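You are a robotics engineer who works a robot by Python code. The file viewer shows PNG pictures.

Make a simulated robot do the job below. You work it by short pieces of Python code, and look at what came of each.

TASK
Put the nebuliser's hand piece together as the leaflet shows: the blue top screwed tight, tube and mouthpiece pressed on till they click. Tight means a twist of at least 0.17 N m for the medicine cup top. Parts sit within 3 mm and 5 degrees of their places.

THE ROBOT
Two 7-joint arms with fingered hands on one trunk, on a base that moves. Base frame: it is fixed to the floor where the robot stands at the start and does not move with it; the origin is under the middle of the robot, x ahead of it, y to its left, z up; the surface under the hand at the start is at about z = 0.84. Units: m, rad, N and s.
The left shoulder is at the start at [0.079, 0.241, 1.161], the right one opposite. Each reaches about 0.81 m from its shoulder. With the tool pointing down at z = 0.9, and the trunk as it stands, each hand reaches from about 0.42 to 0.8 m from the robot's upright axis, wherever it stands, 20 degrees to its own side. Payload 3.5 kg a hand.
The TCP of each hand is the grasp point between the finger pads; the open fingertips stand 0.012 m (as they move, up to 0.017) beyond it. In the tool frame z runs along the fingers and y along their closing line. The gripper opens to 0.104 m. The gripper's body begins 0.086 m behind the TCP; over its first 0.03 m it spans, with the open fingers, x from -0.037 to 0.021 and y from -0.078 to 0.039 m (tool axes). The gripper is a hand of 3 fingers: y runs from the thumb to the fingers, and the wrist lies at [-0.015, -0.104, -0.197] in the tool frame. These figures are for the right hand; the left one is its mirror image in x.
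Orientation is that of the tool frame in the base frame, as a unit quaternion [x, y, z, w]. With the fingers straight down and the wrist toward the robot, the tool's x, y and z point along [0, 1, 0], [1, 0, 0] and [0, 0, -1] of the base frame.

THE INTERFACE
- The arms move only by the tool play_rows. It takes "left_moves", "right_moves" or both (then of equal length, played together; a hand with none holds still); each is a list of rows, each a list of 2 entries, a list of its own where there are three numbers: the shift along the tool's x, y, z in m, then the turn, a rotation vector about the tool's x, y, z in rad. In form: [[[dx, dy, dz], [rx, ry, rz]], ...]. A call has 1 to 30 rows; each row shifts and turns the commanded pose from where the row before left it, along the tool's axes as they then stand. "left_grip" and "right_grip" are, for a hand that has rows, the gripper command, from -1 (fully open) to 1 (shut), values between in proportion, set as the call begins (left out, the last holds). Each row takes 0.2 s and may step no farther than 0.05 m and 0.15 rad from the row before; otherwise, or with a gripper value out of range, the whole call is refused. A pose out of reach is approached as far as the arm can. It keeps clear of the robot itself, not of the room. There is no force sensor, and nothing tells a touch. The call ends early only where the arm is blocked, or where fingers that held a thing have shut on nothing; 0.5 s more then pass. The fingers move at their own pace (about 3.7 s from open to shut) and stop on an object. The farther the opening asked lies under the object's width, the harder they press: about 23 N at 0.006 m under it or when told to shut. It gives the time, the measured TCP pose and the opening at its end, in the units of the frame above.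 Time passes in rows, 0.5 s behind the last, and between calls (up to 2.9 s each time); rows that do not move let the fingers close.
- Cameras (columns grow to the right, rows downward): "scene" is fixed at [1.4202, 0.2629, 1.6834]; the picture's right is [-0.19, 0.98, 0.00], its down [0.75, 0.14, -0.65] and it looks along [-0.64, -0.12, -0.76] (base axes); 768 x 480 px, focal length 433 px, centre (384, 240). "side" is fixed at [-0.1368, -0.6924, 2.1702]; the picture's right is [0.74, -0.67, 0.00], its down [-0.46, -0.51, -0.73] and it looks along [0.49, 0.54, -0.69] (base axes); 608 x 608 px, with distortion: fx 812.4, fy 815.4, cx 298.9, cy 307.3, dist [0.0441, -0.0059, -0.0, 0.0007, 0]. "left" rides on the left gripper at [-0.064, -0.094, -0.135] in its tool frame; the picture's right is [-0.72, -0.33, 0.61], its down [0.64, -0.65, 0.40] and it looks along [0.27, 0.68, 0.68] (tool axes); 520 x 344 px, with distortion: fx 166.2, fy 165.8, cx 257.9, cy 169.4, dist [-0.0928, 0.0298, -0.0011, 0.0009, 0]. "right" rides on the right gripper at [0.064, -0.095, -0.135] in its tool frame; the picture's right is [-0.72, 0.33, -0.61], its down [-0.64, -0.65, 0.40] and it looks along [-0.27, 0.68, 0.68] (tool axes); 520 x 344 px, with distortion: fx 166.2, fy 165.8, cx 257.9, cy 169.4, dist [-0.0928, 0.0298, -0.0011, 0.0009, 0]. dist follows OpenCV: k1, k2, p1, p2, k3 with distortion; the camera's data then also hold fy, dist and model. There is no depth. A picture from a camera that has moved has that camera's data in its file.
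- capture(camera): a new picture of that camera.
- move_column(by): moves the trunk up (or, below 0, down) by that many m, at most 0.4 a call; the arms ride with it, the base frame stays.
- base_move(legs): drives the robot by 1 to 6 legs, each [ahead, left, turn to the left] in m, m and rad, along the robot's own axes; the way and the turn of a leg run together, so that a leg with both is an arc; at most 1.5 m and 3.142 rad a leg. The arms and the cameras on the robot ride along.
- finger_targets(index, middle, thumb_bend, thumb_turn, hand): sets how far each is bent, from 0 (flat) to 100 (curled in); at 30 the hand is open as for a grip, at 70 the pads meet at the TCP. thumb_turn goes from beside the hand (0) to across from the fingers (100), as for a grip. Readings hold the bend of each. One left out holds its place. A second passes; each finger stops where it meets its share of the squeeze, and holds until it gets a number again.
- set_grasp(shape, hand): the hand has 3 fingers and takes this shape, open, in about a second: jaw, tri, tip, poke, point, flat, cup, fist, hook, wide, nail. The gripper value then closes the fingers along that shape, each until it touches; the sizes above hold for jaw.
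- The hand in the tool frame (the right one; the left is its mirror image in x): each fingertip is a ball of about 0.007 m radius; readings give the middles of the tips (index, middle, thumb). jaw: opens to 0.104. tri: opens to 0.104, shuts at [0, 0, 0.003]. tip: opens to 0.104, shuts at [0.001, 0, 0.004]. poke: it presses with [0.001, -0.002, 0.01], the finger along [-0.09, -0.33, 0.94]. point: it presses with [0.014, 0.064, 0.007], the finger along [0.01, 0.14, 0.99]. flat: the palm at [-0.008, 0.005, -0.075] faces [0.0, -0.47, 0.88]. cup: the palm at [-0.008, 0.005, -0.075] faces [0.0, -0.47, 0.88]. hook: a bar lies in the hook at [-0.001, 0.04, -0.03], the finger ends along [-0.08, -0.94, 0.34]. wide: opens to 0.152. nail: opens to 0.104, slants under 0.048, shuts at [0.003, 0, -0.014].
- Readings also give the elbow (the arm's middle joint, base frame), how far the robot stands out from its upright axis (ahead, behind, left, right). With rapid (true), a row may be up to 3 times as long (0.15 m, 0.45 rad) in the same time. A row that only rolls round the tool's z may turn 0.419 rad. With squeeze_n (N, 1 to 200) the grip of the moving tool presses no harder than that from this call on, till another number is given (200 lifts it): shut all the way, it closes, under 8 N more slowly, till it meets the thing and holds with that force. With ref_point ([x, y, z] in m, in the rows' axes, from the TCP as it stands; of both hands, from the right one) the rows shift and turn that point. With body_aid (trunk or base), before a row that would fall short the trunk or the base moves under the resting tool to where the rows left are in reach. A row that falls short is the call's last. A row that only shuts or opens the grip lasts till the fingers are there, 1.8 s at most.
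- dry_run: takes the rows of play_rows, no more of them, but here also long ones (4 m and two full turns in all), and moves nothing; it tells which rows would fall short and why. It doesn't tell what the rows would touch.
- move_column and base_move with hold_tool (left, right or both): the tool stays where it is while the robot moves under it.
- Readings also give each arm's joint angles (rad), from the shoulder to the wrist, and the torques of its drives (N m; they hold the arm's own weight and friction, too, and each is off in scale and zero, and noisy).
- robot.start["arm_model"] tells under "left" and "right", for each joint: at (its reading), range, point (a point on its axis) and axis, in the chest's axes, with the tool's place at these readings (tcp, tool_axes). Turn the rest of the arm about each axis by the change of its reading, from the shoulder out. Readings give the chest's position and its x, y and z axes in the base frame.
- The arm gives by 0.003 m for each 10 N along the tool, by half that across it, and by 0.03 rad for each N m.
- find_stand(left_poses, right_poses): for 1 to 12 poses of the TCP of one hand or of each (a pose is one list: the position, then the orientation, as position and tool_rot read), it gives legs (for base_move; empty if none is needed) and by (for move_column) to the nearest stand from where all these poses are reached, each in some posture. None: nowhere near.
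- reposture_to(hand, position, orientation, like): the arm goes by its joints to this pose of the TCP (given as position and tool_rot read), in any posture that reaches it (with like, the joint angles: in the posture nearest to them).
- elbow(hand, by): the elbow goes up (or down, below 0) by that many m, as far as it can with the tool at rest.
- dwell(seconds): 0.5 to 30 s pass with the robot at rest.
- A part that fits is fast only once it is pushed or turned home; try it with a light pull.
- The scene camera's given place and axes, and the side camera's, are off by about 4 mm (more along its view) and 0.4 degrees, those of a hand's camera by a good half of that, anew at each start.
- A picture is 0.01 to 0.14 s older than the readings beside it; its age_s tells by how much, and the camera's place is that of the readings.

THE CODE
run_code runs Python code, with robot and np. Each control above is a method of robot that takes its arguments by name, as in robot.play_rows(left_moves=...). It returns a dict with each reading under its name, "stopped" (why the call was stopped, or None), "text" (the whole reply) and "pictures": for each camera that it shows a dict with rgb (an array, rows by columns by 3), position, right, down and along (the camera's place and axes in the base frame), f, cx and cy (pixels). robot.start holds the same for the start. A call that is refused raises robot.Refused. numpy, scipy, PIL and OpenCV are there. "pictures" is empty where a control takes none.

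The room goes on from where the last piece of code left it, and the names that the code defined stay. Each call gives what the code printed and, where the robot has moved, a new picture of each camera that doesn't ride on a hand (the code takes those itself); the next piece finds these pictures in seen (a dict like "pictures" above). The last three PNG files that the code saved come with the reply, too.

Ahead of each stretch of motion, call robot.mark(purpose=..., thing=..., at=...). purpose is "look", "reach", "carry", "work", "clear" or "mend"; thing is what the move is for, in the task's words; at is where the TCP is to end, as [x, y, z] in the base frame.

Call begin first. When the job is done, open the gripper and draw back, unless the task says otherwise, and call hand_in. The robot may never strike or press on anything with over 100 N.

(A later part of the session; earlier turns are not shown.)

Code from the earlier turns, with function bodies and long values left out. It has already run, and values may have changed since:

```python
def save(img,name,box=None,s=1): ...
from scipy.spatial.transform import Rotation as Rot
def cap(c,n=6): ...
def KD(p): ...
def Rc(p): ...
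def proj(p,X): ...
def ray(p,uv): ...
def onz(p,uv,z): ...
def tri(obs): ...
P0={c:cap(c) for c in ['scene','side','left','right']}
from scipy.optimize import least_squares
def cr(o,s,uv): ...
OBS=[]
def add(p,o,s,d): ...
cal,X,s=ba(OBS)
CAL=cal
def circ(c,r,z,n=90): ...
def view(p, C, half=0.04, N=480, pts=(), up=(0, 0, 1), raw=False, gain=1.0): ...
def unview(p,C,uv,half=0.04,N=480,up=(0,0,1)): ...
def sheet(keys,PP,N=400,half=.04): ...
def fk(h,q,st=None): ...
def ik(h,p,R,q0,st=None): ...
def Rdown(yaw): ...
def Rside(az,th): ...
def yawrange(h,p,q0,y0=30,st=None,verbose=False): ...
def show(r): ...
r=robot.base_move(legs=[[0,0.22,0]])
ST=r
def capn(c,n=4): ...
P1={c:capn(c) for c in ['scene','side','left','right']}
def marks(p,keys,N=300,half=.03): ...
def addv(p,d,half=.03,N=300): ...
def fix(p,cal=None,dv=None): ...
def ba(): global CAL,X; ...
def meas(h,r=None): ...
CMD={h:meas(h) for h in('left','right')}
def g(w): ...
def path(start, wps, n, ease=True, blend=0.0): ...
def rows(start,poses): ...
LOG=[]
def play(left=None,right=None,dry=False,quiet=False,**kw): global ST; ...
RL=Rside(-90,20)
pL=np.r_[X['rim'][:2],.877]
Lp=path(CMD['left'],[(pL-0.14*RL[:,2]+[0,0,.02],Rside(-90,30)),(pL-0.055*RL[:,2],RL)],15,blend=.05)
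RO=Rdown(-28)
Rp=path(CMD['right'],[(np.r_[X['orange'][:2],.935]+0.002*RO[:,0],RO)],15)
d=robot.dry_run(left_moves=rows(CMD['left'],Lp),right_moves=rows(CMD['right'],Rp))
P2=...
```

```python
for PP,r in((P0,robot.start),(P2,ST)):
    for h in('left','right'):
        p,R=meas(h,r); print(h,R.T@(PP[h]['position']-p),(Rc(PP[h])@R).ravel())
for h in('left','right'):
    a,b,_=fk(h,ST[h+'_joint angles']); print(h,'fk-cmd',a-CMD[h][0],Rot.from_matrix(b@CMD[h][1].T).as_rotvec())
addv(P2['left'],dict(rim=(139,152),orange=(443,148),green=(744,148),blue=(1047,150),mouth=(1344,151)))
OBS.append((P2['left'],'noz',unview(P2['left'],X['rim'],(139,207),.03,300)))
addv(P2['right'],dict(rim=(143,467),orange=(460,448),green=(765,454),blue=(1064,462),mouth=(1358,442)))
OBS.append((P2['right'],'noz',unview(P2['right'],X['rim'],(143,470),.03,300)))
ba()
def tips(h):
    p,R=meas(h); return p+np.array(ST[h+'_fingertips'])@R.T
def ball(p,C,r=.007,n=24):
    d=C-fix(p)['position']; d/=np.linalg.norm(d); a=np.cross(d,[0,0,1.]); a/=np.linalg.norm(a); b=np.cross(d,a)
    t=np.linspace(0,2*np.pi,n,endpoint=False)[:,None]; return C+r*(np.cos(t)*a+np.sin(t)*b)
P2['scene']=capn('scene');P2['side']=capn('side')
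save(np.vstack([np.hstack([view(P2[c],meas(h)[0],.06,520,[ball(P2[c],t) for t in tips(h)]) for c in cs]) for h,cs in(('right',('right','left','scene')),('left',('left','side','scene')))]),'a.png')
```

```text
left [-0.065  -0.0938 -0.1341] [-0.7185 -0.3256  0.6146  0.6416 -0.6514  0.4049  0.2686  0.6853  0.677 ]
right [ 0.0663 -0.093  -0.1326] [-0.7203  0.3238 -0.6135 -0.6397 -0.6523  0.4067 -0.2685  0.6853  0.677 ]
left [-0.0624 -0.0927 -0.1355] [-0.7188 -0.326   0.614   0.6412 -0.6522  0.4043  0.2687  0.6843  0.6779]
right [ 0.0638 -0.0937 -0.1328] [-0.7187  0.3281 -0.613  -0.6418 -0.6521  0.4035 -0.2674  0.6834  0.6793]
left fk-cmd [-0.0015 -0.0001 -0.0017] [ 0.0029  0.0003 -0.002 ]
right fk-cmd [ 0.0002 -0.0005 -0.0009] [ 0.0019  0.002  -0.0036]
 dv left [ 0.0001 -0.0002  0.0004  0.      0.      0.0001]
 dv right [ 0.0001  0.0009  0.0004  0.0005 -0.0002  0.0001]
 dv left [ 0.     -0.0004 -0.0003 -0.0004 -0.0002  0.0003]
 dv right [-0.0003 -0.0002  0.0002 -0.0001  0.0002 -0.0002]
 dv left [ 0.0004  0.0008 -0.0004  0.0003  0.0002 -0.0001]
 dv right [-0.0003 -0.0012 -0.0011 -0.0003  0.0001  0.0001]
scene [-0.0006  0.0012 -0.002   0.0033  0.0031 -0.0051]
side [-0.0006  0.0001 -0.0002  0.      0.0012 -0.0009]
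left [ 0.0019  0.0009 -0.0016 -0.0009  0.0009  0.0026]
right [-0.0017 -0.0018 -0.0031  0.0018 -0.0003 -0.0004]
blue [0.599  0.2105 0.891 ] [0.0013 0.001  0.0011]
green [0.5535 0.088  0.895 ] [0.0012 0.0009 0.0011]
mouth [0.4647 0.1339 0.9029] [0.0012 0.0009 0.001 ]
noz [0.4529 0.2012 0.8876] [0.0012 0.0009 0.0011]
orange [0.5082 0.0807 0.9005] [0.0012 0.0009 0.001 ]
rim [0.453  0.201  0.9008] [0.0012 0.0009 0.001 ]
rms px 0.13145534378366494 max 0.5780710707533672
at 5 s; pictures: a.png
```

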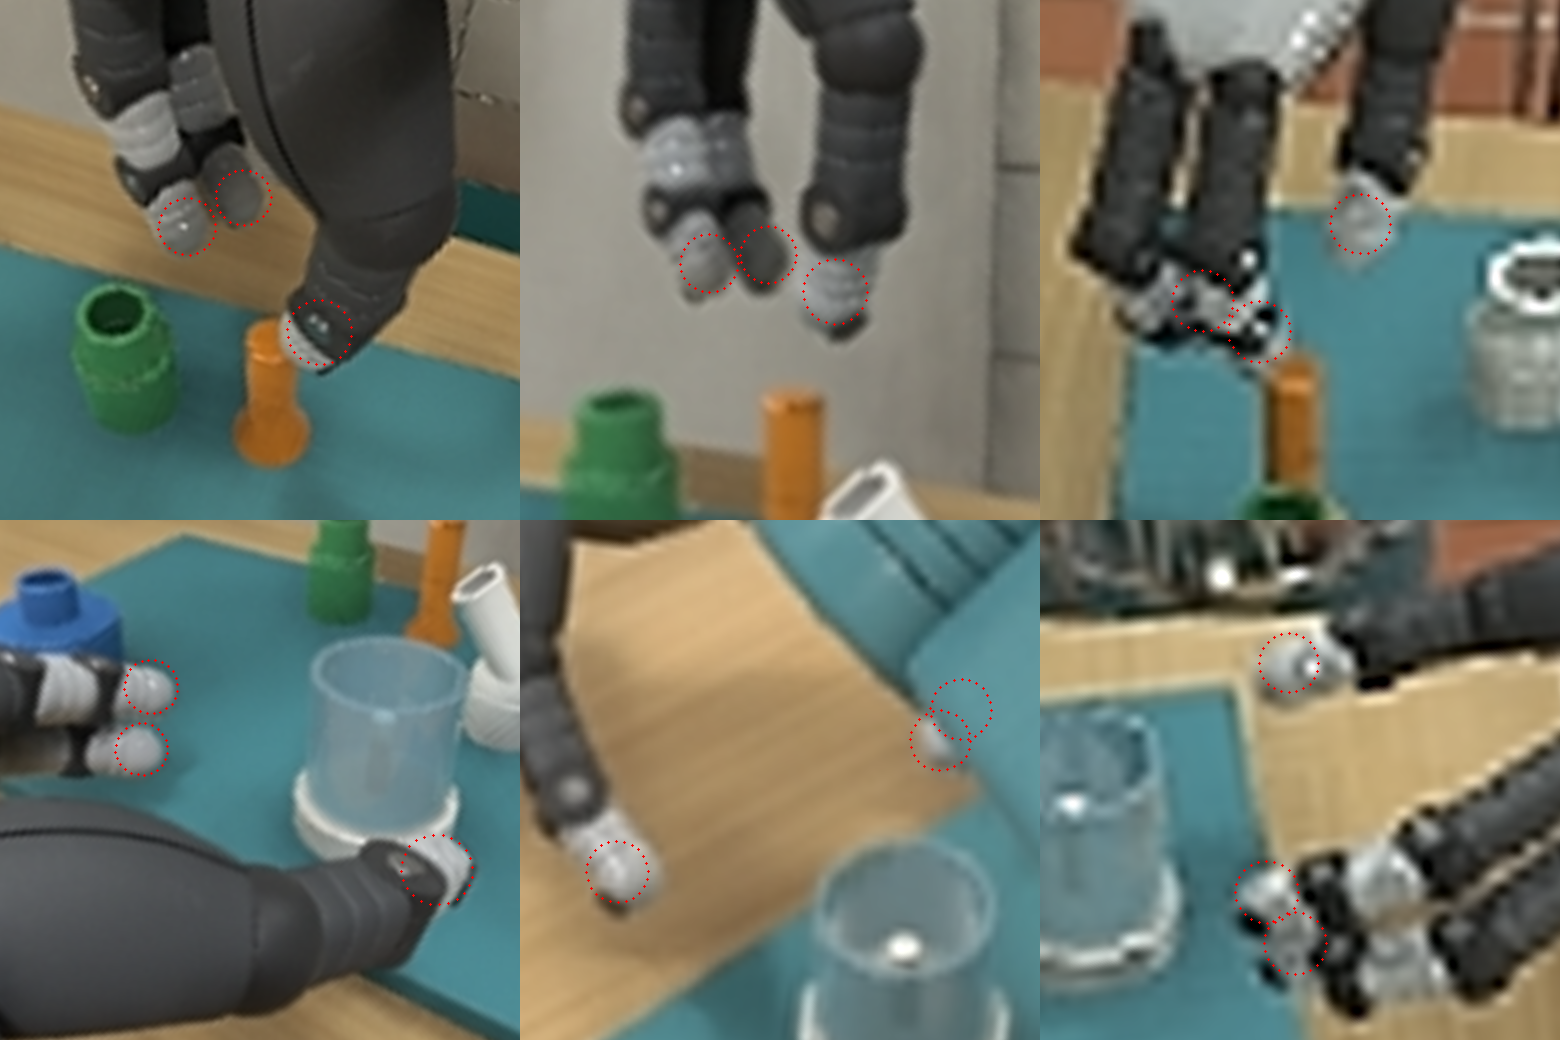

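```python
CUP=(X['rim'][:2]+X['noz'][:2])/2
pL=np.r_[CUP,.8780]+[0.0007,0.0025,0]
pO=X['orange']+0.002*RO[:,0]-0.0014*RO[:,1]+[-.0003,0,-0.001]
print(pL,pO)
robot.mark(purpose='reach',thing='orange insert (right hand) and medicine cup (left hand)',at=pO.tolist())
play(path(CMD['left'],[(pL,RL)],7),path(CMD['right'],[(pO+[0,0,.015],RO),(pO,RO)],7,blend=.01),left_grip=g(.060),right_grip=g(.026))
def snap(): return {c:capn(c) for c in ['scene','side','left','right']}
P3=snap()
def tipsheet(PP,half=.05):
    return np.vstack([np.hstack([view(PP[c],meas(h)[0],half,520,[ball(PP[c],t) for t in tips(h)]+[X['orange'],X['rim']]) for c in cs]) for h,cs in(('right',('right','left','scene')),('left',('right','left','scene')))])
save(tipsheet(P3),'a.png'); print(ST['left_elbow'])
```

```text
[0.4536 0.2036 0.878 ] [0.5076 0.0831 0.8995]
t 7.3 stopped None
left [0.4538, 0.2045, 0.8758] [0.581, 0.58, -0.404, 0.404] w 0.0607 [47.0, 47.0, 46.0, 100.0] 
  tips [[-0.0055, 0.0364, 0.0034], [0.0111, 0.0373, 0.0037], [0.0001, -0.0383, 0.0028]] 
  q [0.398, 0.546, -0.768, 2.005, 0.597, -0.463, 1.318] tq [7.54, 2.0, 3.42, 4.98, -0.04, 0.83, 0.0]
right [0.5084, 0.0836, 0.9018] [0.858, 0.513, 0.0, -0.001] w 0.027 [59.0, 60.0, 59.0, 100.0] 
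  tips [[0.007, 0.0199, 0.0046], [-0.0107, 0.02, 0.0044], [0.0011, -0.0211, 0.0022]] 
  q [1.723, 0.534, -1.765, 1.993, -2.258, 1.653, -1.152] tq [11.33, -0.3, 5.07, -0.01, -0.37, 0.31, -0.07]
base [-0.0005, 0.218, -0.003] chest [0.0589, 0.2195, 1.1629]
left err mm [ 0.2  0.9 -2.2] mrad [ 5.7 -0.8 -1.2] 
right err mm [0.8 0.5 2.3] mrad [ 1.7  1.  -4.4] 
[0.1619, 0.6001, 0.9068]
at 7 s; pictures: scene, side, a.png
```

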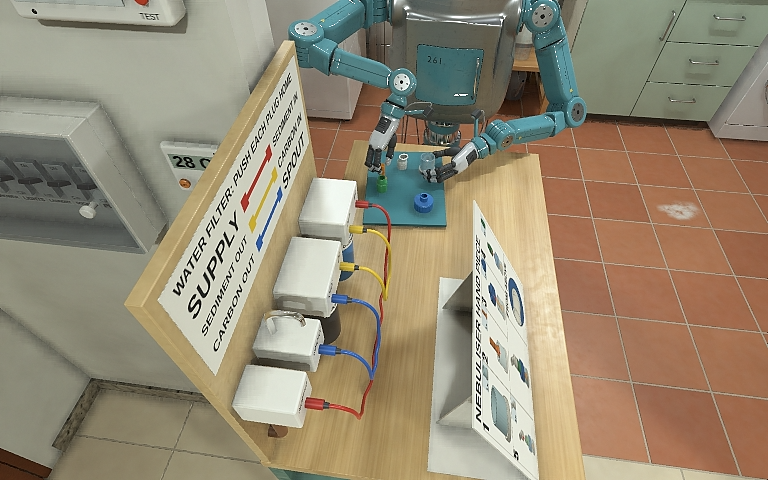

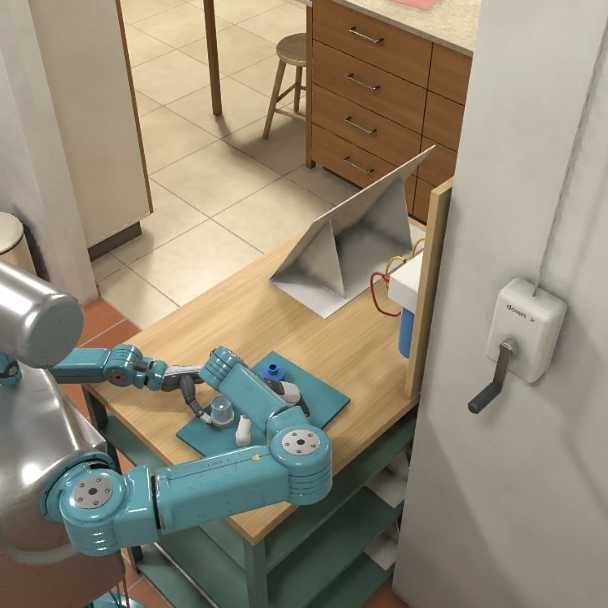

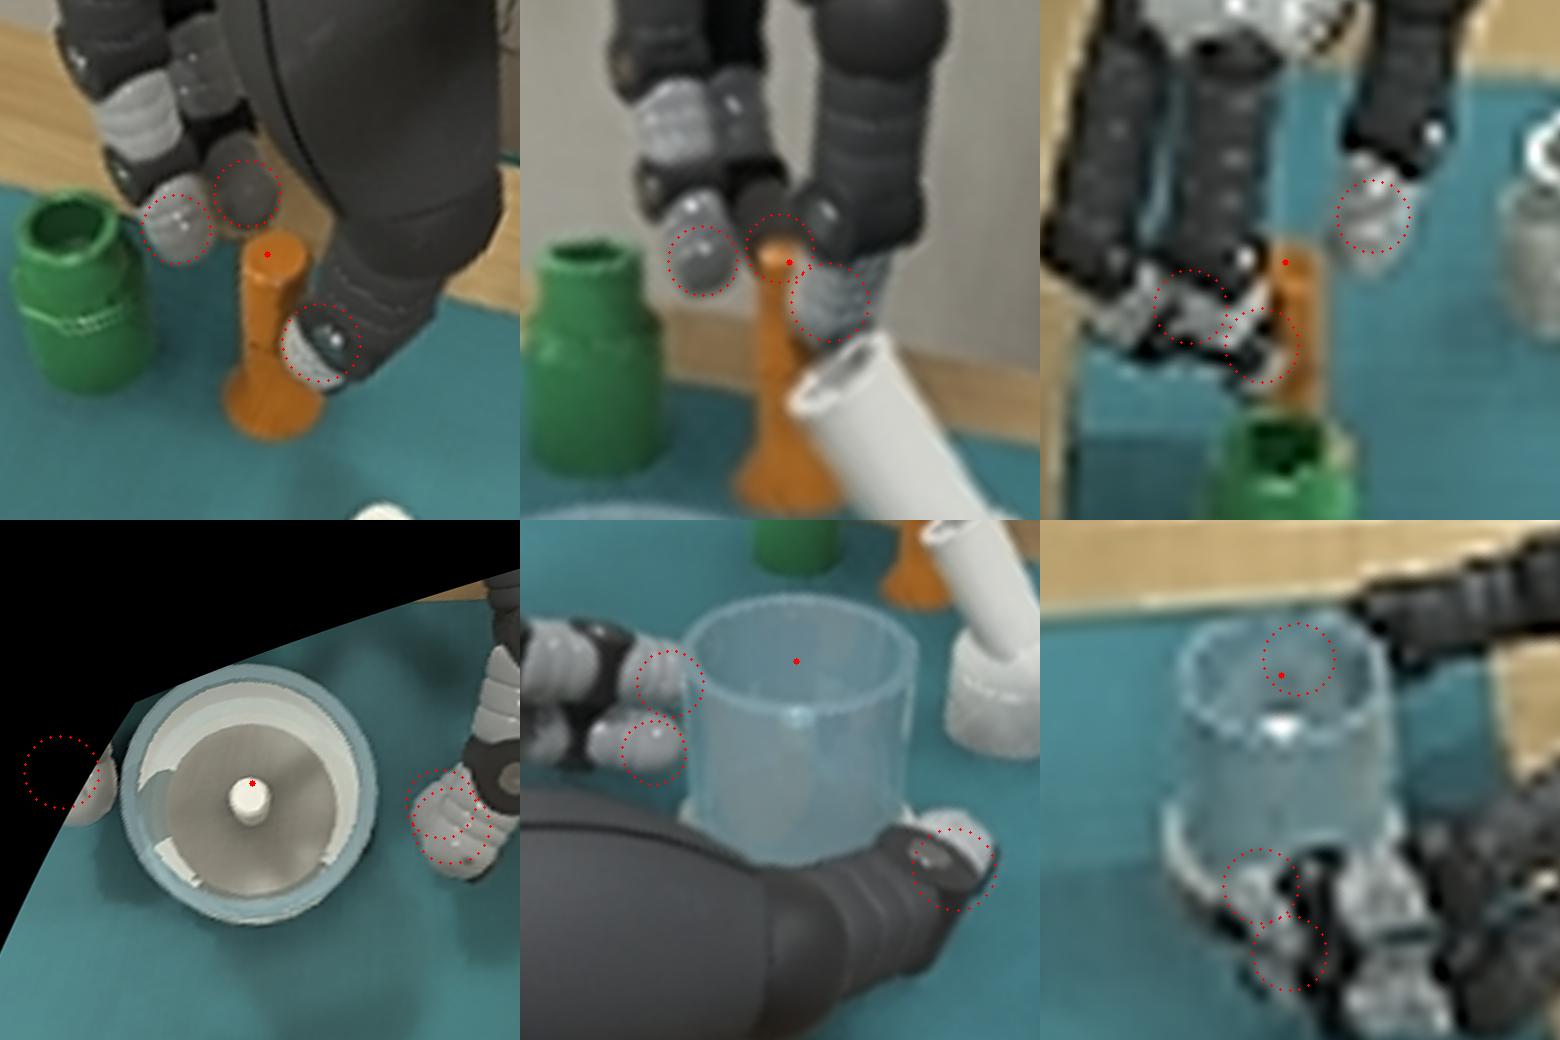

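```python
# each hand picture gets the readings taken with it
def tag(PP,r,cmd=None):
    for h in('left','right'):
        if h in PP:
            PP[h]['rd']=meas(h,r); PP[h]['cmd']=None if cmd is None else cmd[h]; PP[h]['tips']=np.array(r[h+'_fingertips'])
    for c in PP: PP[c]['set']=PP
tag(P0,robot.start)
tag(P1,{'left_position':[0.4238,0.5079,1.148],'left_tool_rot':[0.708,0.706,-0.001,0.0],'right_position':[0.4716,0.1836,1.1613],'right_tool_rot':[0.707,0.707,-0.001,-0.001],'left_fingertips':robot.start['left_fingertips'],'right_fingertips':robot.start['right_fingertips']})
tag(P2,LOG[0][1],LOG[0][0]); tag(P3,LOG[1][1],LOG[1][0])
MT={h:(np.mean([PP[h]['rd'][1].T@(PP[h]['position']-PP[h]['rd'][0]) for PP in(P0,P1,P2,P3)],axis=0),Rot.from_matrix([Rc(PP[h])@PP[h]['rd'][1] for PP in(P0,P1,P2,P3)]).mean().as_matrix()) for h in('left','right')}
print({h:MT[h][0] for h in MT})
MT={'left':(np.array([-.064,-.094,-.135]),MT['left'][1]),'right':(np.array([.064,-.0946,-.1347]),MT['right'][1])}
TOBS=[]
def addt(PP,c,h,half,d,N=520):
    for i,uv in d.items():
        px=unview(PP[c],PP[h]['rd'][0],uv,half,N)
        if isinstance(i,str): OBS.append((PP[c],i,px))
        else: TOBS.append((PP[c],PP[h],i,px))
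addt(P2,'right','right',.06,{0:(182,220),1:(237,200),2:(318,331)})
addt(P2,'left','right',.06,{0:(703,262),1:(762,257),2:(838,290)})
addt(P2,'left','left',.06,{0:(148,688),1:(140,750),2:(438,868)})
addt(P3,'right','right',.05,{0:(178,227),1:(246,197),2:(322,343),'orange':(276,254),'green':(68,231)})
addt(P3,'left','right',.05,{0:(699,260),2:(824,298),'green':(586,254),'mouth':(838,375)})
addt(P3,'left','left',.05,{0:(665,682),1:(652,741),2:(955,852),'rim':(800,653),'noz':(798,714)})
addt(P3,'right','left',.05,{0:(452,838),'rim':(249,795),'noz':(249,798)})
def toolpose(p,d=None):
    d=p.get('dt',np.zeros(6)) if d is None else d
    h=p['name']; Rk=Rc(p).T@MT[h][1]
    R=Rot.from_matrix([Rk,p['rd'][1]]).mean().as_matrix()
    ps=[p['rd'][0],p['position']-R@MT[h][0]]+([p['cmd'][0]] if p['cmd'] is not None else [])
    return np.mean(ps,axis=0)+d[:3],Rot.from_rotvec(d[3:]).as_matrix()@R
def fix(p,cal=None,d=None):
    h=p['name']; v=(cal or CAL)[h]; q=dict(p)
    if h in MT:
        t,Rt=toolpose(p,d); pos=t+Rt@MT[h][0]; R=MT[h][1]@Rt.T
    else: pos=np.array(p['position']); R=Rc(p)
    q['position']=pos+R.T@v[:3]
    q['right'],q['down'],q['along']=Rot.from_rotvec(v[3:]).as_matrix()@R
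    return q
def ba(verbose=True):
    global CAL
    names=sorted(set(k for _,k,_ in OBS)); cams=list(CAL)
    allp={id(o[0]):o[0] for o in OBS+TOBS}; allp.update({id(o[1]):o[1] for o in TOBS})
    pics=[p for p in allp.values() if p['name'] in MT]; ix={id(p):i for i,p in enumerate(pics)}
    X0=[X[n] if n in X else tri([(p,uv) for p,k,uv in OBS if k==n])[0] for n in names]; n3=3*len(names)
    def res(v):
        cal={c:v[6*i:6*i+6] for i,c in enumerate(cams)}
        XX=dict(zip(names,v[24:24+n3].reshape(-1,3))); D=v[24+n3:].reshape(-1,6)
        F={i:fix(p,cal,D[ix[i]] if i in ix else None) for i,p in allp.items()}
        r=[(proj(F[id(p)],XX[k])[0]-uv)/0.25 for p,k,uv in OBS]
        for p,ph,i,uv in TOBS:
            t,R=toolpose(ph,D[ix[id(ph)]]); Y=t+R@ph['tips'][i]; q=F[id(p)]
            r.append(np.cross(ray(q,uv)[0],Y-q['position'])/.001)
        for c in cams:
            s=np.array([.003,.003,.005,.005,.005,.005]) if c in('scene','side') else np.array([.0015,.0015,.002,.004,.004,.003])
            r.append(cal[c]/s)
        r.append((D/np.array([.0006]*3+[.001]*3)).ravel())
        return np.concatenate(r)
    s=least_squares(res,np.r_[np.zeros(24),np.ravel(X0),np.zeros(6*len(pics))],x_scale=0.001,max_nfev=8)
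    CAL={c:s.x[6*i:6*i+6] for i,c in enumerate(cams)}; X.update(zip(names,s.x[24:24+n3].reshape(-1,3)))
    for p,d in zip(pics,s.x[24+n3:].reshape(-1,6)):
        p['dt']=d
        if p['cmd'] is not None: print(' tool-cmd',p['name'],toolpose(p)[0]-p['cmd'][0])
    for k in CAL: print(k,CAL[k])
    sd=np.sqrt(np.diag(np.linalg.inv(s.jac.T@s.jac)))[24:24+n3].reshape(-1,3)
    for k,e in zip(names,sd): print(k,X[k],e)
    print('rms px',np.std(s.fun[:2*len(OBS)])*.25,'max',np.abs(s.fun[:2*len(OBS)]).max()*.25,'tips mm',np.std(s.fun[2*len(OBS):2*len(OBS)+3*len(TOBS)]))
ba()
t,R=toolpose(P3['right']); print('orange in tool',R.T@(X['orange']-t))
t,R=toolpose(P3['left']); print('left tool - cup',t-X['rim'])
```

```text
{'left': array([-0.0639, -0.0932, -0.1349]), 'right': array([ 0.0642, -0.0938, -0.1325])}
 tool-cmd left [-0.0011  0.0003 -0.0016]
 tool-cmd right [ 0.001   0.0002 -0.0006]
 tool-cmd right [0.0008 0.0004 0.0014]
 tool-cmd left [ 0.0005  0.0012 -0.0014]
scene [-0.0005  0.0009 -0.0013  0.0026  0.0023 -0.0038]
side [-0.0005  0.0002 -0.0003  0.0001  0.0019 -0.0018]
left [ 0.0005  0.0013 -0.0022  0.0006 -0.0009  0.0015]
right [-0.0029 -0.0013 -0.004   0.0005 -0.0008 -0.0008]
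blue [0.5977 0.2111 0.8915] [0.0006 0.0005 0.0007]
green [0.5521 0.0887 0.895 ] [0.0005 0.0005 0.0006]
mouth [0.4633 0.1345 0.9031] [0.0005 0.0005 0.0005]
noz [0.4515 0.2019 0.8882] [0.0005 0.0005 0.0006]
orange [0.5068 0.0811 0.901 ] [0.0005 0.0005 0.0006]
rim [0.4517 0.2015 0.9012] [0.0005 0.0005 0.0006]
rms px 0.18757119447431708 max 0.7392844552014424 tips mm 0.5859288634114581
orange in tool [-0.0028 -0.0001 -0.    ]
left tool - cup [ 0.0024  0.0033 -0.0245]
at 7 s; pictures: none, as the robot has not moved
```

```python
def hold(h,n): return [CMD[h]]*n
pL=CMD['left'][0]+[-.002,-.0008,.0003]; pO=CMD['right'][0]+RO@np.array([-.0014,-.0014,.0005])
robot.mark(purpose='reach',thing='orange insert (right hand) and medicine cup (left hand)',at=pO.tolist())
play([(pL,RL)]*3,[(pO,RO)]*3,left_grip=1,right_grip=1,squeeze_n=7)
def snap(cs=('scene','side','left','right')):
    PP={c:capn(c) for c in cs}; tag(PP,ST,dict(CMD)); return PP
def tips(h,PP=None):
    p,R=toolpose(PP[h]) if PP else meas(h); return p+np.array(ST[h+'_fingertips'])@R.T
def tipsheet(PP,half=.05):
    return np.vstack([np.hstack([view(PP[c],PP[h]['rd'][0],half,520,[ball(PP[c],t) for t in tips(h,PP)]+[X['orange'],X['rim']]) for c in cs]) for h,cs in(('right',('right','left','scene')),('left',('right','left','scene')))])
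P4=snap(); save(tipsheet(P4),'a.png')
```

```text
t 8.5 stopped None
left [0.452, 0.2027, 0.8767] [0.58, 0.579, -0.405, 0.405] w 0.0389 [58.0, 55.0, 53.0, 100.0] 
  tips [[-0.0055, 0.0233, 0.0042], [0.0108, 0.0261, 0.0038], [0.0004, -0.0313, 0.0033]] 
  q [0.389, 0.541, -0.764, 2.014, 0.585, -0.469, 1.321] tq [6.93, 2.1, 3.23, 5.05, -0.03, 0.77, -0.04]
right [0.5056, 0.084, 0.9006] [0.858, 0.513, 0.0, -0.001] w 0.0053 [68.0, 68.0, 66.0, 100.0] 
  tips [[0.0065, 0.0081, 0.0042], [-0.0107, 0.0091, 0.0049], [-0.0002, -0.0133, 0.0031]] 
  q [1.721, 0.536, -1.766, 2.002, -2.26, 1.655, -1.147] tq [10.59, -0.21, 4.76, -0.21, -0.45, 0.27, -0.03]
base [-0.0005, 0.218, -0.003] chest [0.0589, 0.2195, 1.1629]
left err mm [ 0.4 -0.1 -1.6] mrad [ 1.8 -0.8 -1.2] 
right err mm [-0.1  1.5  1.6] mrad [ 1.7  1.  -4.4]
at 8 s; pictures: scene, side, a.png
```

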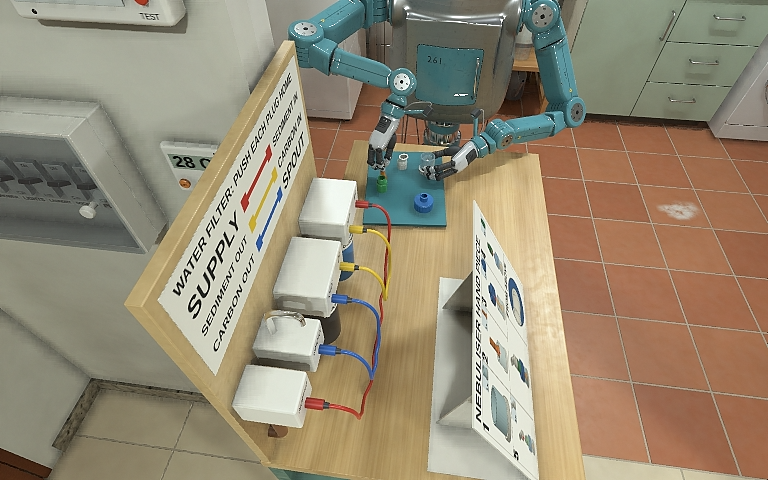

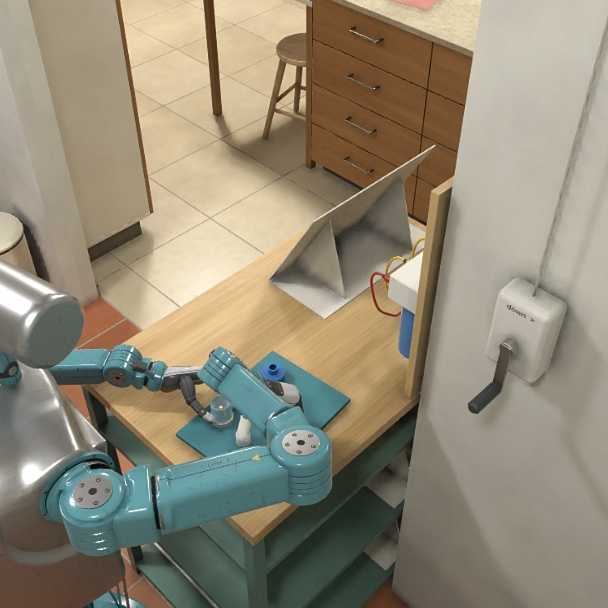

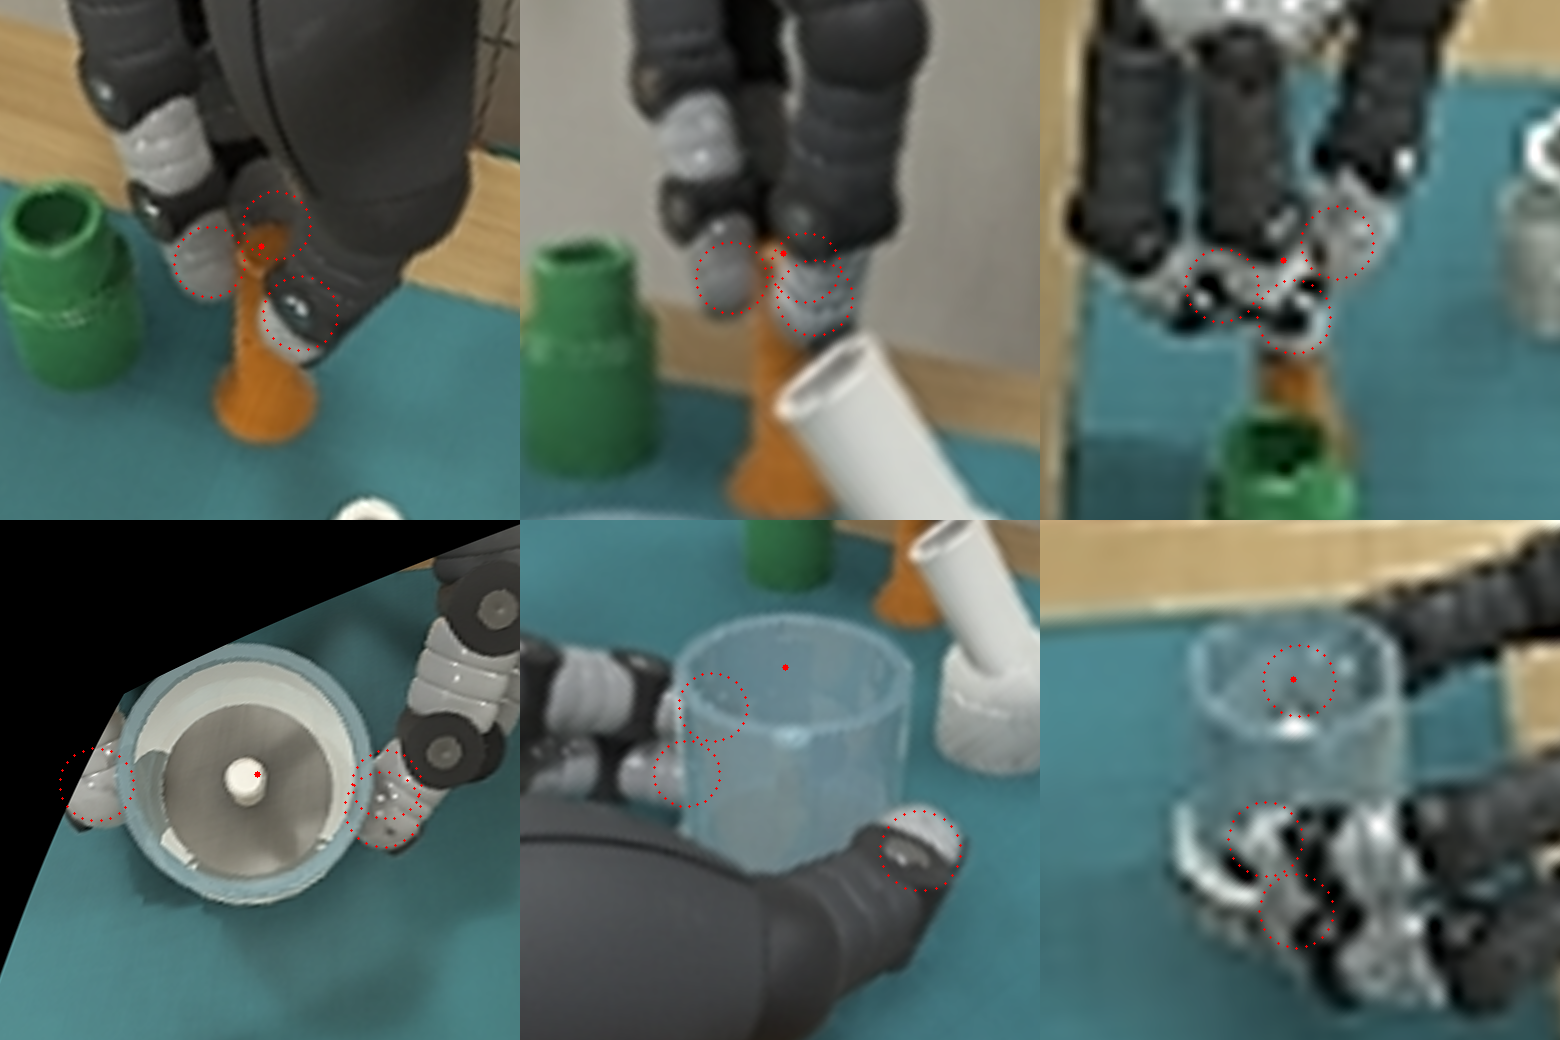

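```python
R1=Rdown(40); ob=np.array([-.0016,.0008,.0495])
p0=CMD['right'][0]; p1=np.array([.4500,.2017,.905])-R1@ob
Rp=path(CMD['right'],[(p0+[0,0,.08],RO),(np.r_[p1[:2],p0[2]+.08],R1),(p1,R1)],18,blend=.025)
print(np.linalg.norm(np.array(rows(CMD['right'],Rp)),axis=2).max(axis=0))
def okay(left=None,right=None):
    a={h+'_moves':rows(CMD[h],ps) for h,ps in(('left',left),('right',right)) if ps is not None}
    t=robot.dry_run(**a)['text']
    if not t.startswith('every row is in reach'): print(t); return False
    return True
if np.linalg.norm(np.array(rows(CMD['right'],Rp)),axis=2).max(axis=0)[1]>.149: Rp=path(CMD['right'],[(p0+[0,0,.08],RO),(np.r_[p1[:2],p0[2]+.08],R1),(p1,R1)],21,blend=.025)
if okay(right=Rp):
    robot.mark(purpose='carry',thing='orange insert onto the nozzle in the medicine cup',at=np.r_[p1[:2],.913].tolist())
    play(right=Rp)
    P5=snap()
    def duo(PP,C,pts,half=.05,N=760,cs=('left','right')): return np.hstack([view(PP[c],C,half,N,pts) for c in cs])
    t,R=toolpose(P5['right']); b=t+R@ob
    pts=[circ(b,.011,b[2],40),circ(X['rim'],.0205,X['rim'][2],60),X['noz'],circ(b,.006,b[2]+.035,20)]
    C5=np.array([.451,.2015,.91])
    save(duo(P5,C5,pts),'a.png'); save(duo(P5,C5,pts,cs=('scene','side')),'b.png')
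    save(np.vstack([marks(P5[c],['green','blue','mouth']) for c in('left','right')]),'c.png')
```

```text
[0.0153 0.1305]
t 12.5 stopped None
left [0.452, 0.2027, 0.8767] [0.581, 0.579, -0.404, 0.404] w 0.0375 [58.0, 55.0, 55.0, 100.0] 
  tips [[-0.0055, 0.0233, 0.0042], [0.0108, 0.0261, 0.0038], [0.0, -0.0289, 0.003]] 
  q [0.389, 0.541, -0.766, 2.011, 0.586, -0.466, 1.319] tq [7.11, 2.3, 3.07, 4.7, -0.06, 0.69, -0.01]
right [0.4479, 0.2026, 0.9558] [0.423, 0.906, 0.0, 0.002] w 0.0059 [70.0, 68.0, 67.0, 100.0] 
  tips [[0.0056, 0.0074, 0.0044], [-0.0113, 0.0099, 0.0028], [-0.0001, -0.0119, 0.0027]] 
  q [1.794, 0.546, -1.663, 2.124, -2.105, 1.108, -2.114] tq [10.1, -0.66, 5.12, -0.31, -0.32, -0.26, -0.02]
base [-0.0005, 0.218, -0.003] chest [0.0587, 0.2206, 1.165]
left err mm [ 0.4 -0.1 -1.6] mrad [ 4.9 -1.6 -2.3] 
right err mm [-0.5  0.2  1.3] mrad [-1.7 -3.6 -1. ]
at 12 s; pictures: scene, side, a.png, b.png, c.png
```

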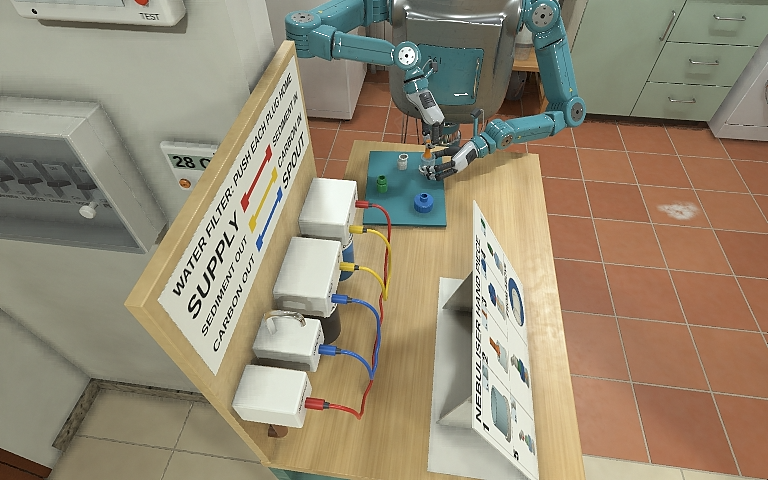

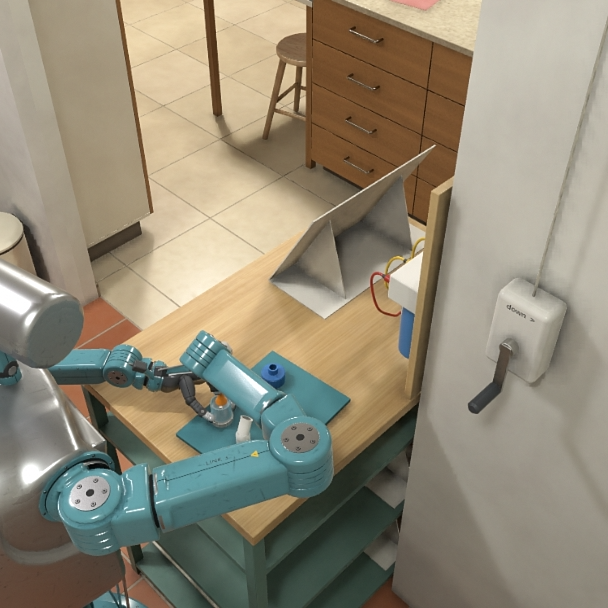

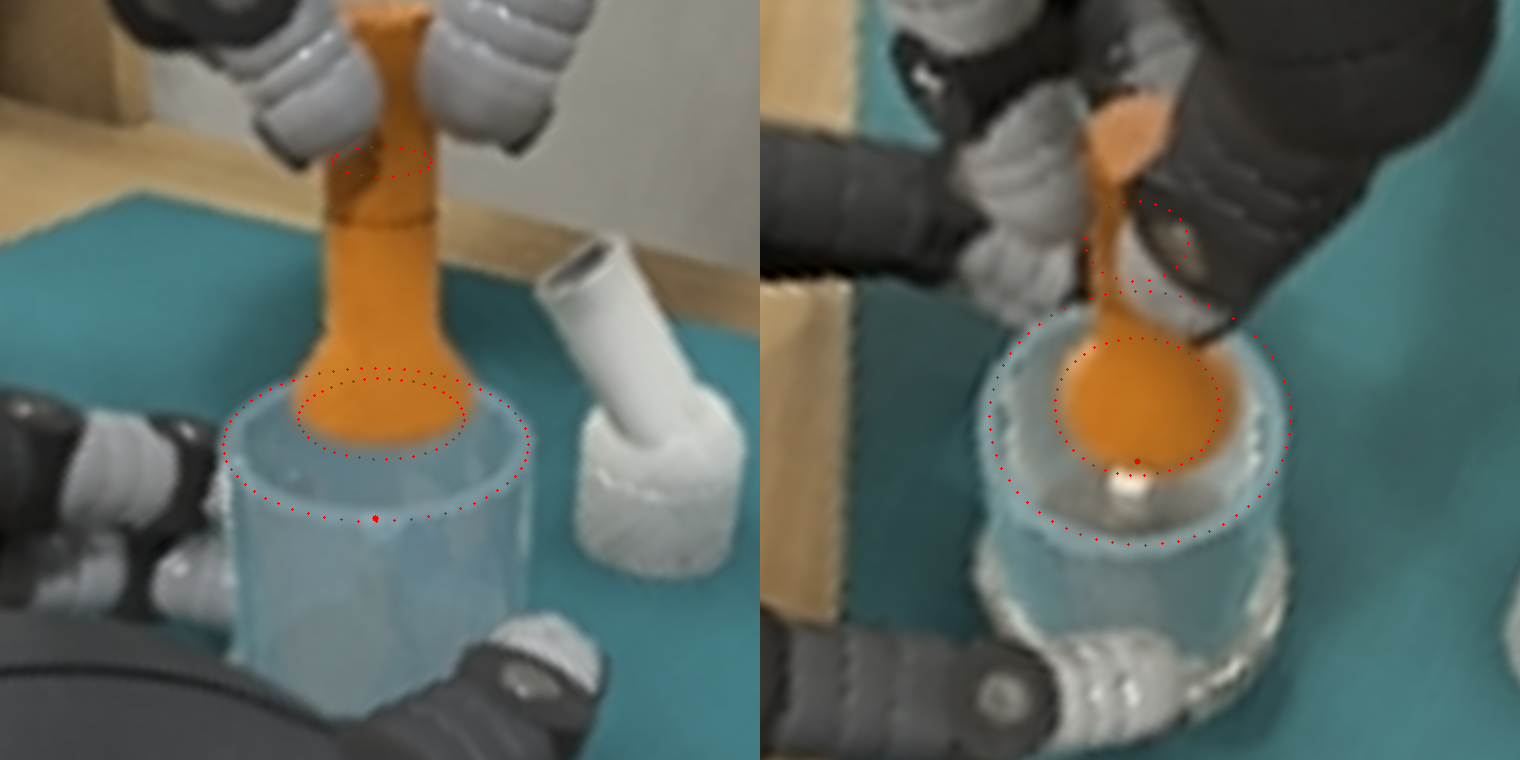

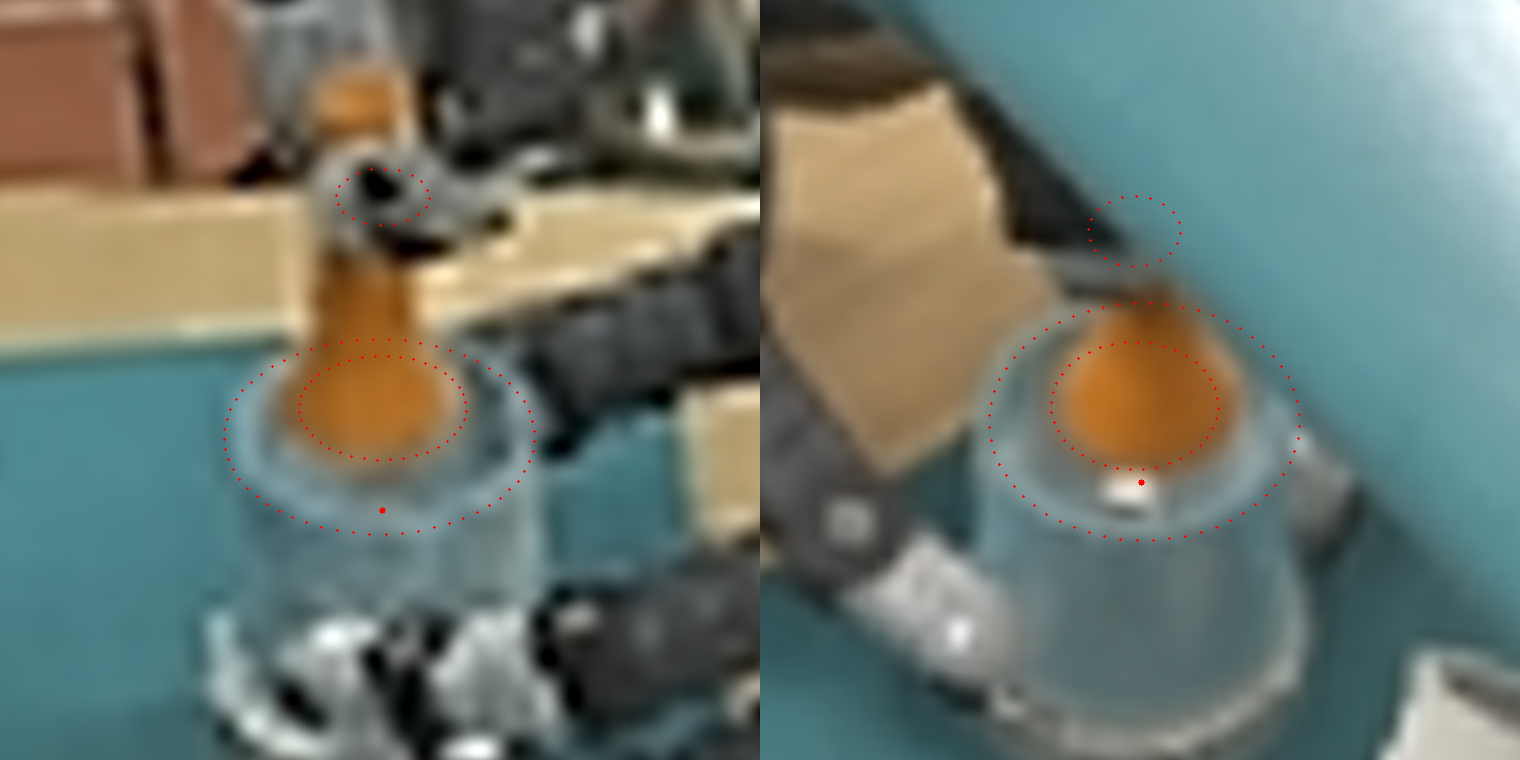

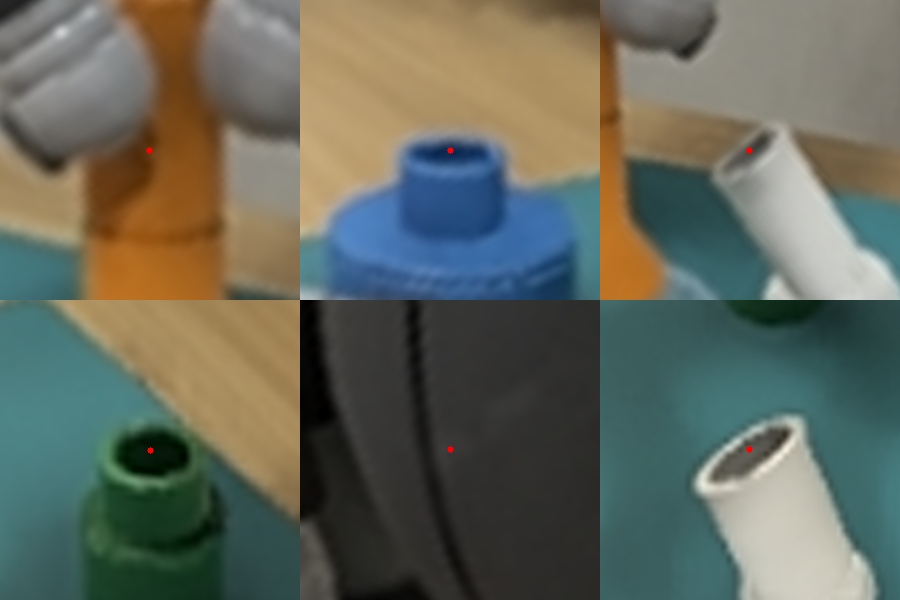

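```python
def T(PP,C,d,half=.05,N=760):
    Y,e=tri([(fix(PP[c]),unview(PP[c],C,uv,half,N)) for c,uv in d.items()]); print(Y,e); return Y
rim=T(P5,C5,dict(left=(378,446),right=(1133,427)))
T(P5,C5,dict(left=(377,522),right=(1128,484)))
obm=T(P5,C5,dict(left=(384,402),right=(1150,400)))
otp=T(P5,C5,dict(left=(385,8),right=(1141,133)))
T(P5,C5,dict(scene=(380,437),side=(1131,420)))
T(P5,C5,dict(scene=(368,410),side=(1147,403)))
print(obm-rim,otp-obm,toolpose(P5['right'])[0])
```

```text
[0.4501 0.2025 0.9005] [array([0.1, 0.4]), array([ 0.2, -0.2])]
[0.4487 0.2033 0.8888] [array([0.3, 1.1]), array([ 0.7, -0.5])]
[0.451  0.2003 0.906 ] [array([0.1, 0.4]), array([ 0.2, -0.2])]
[0.4506 0.2013 0.9578] [array([-0.1, -0.2]), array([-0.1,  0.1])]
[0.4507 0.2021 0.9007] [array([ 0.2, -0.1]), array([0.3, 0.2])]
[0.4517 0.2003 0.9057] [array([ 0.1, -0.1]), array([0.2, 0.1])]
[ 0.0009 -0.0022  0.0055] [-0.0004  0.001   0.0518] [0.4486 0.2027 0.9543]
at 12 s; pictures: none, as the robot has not moved
```

```python
p0=CMD['right'][0]; pa=p0+[-.0011,.0021,-.008]; pb=np.r_[pa[:2],.9125]
robot.mark(purpose='carry',thing='orange insert onto the nozzle in the medicine cup',at=pb.tolist())
play(right=path(CMD['right'],[(pa,R1),(pb,R1)],10))
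P6=snap(); C6=np.array([.4502,.2023,.895])
pts=[circ(rim,.0205,rim[2],40)]
save(duo(P6,C6,pts),'a.png'); save(duo(P6,C6,pts,cs=('scene','side')),'b.png')
```

```text
t 14.9 stopped None
left [0.4518, 0.2026, 0.8767] [0.582, 0.579, -0.404, 0.404] w 0.0357 [58.0, 56.0, 56.0, 100.0] 
  tips [[-0.0049, 0.0217, 0.0041], [0.0108, 0.0261, 0.0038], [0.0001, -0.0292, 0.0039]] 
  q [0.389, 0.541, -0.766, 2.011, 0.586, -0.466, 1.319] tq [7.05, 2.1, 3.14, 4.12, -0.05, 0.75, -0.03]
right [0.4466, 0.2051, 0.912] [0.423, 0.906, 0.0, 0.002] w 0.0059 [70.0, 69.0, 67.0, 100.0] 
  tips [[0.0056, 0.0074, 0.0044], [-0.0113, 0.0099, 0.0028], [-0.0001, -0.0119, 0.0027]] 
  q [1.702, 0.532, -1.717, 2.112, -2.243, 1.075, -2.075] tq [9.55, 0.26, 4.69, 0.41, -0.11, -0.07, -0.03]
base [-0.0005, 0.218, -0.003] chest [0.0585, 0.2206, 1.165]
left err mm [ 0.2 -0.2 -1.6] mrad [ 5.7 -2.4 -3.5] 
right err mm [-0.7  0.6 -0.5] mrad [-1.7 -3.6 -1. ]
at 15 s; pictures: scene, side, a.png, b.png
```

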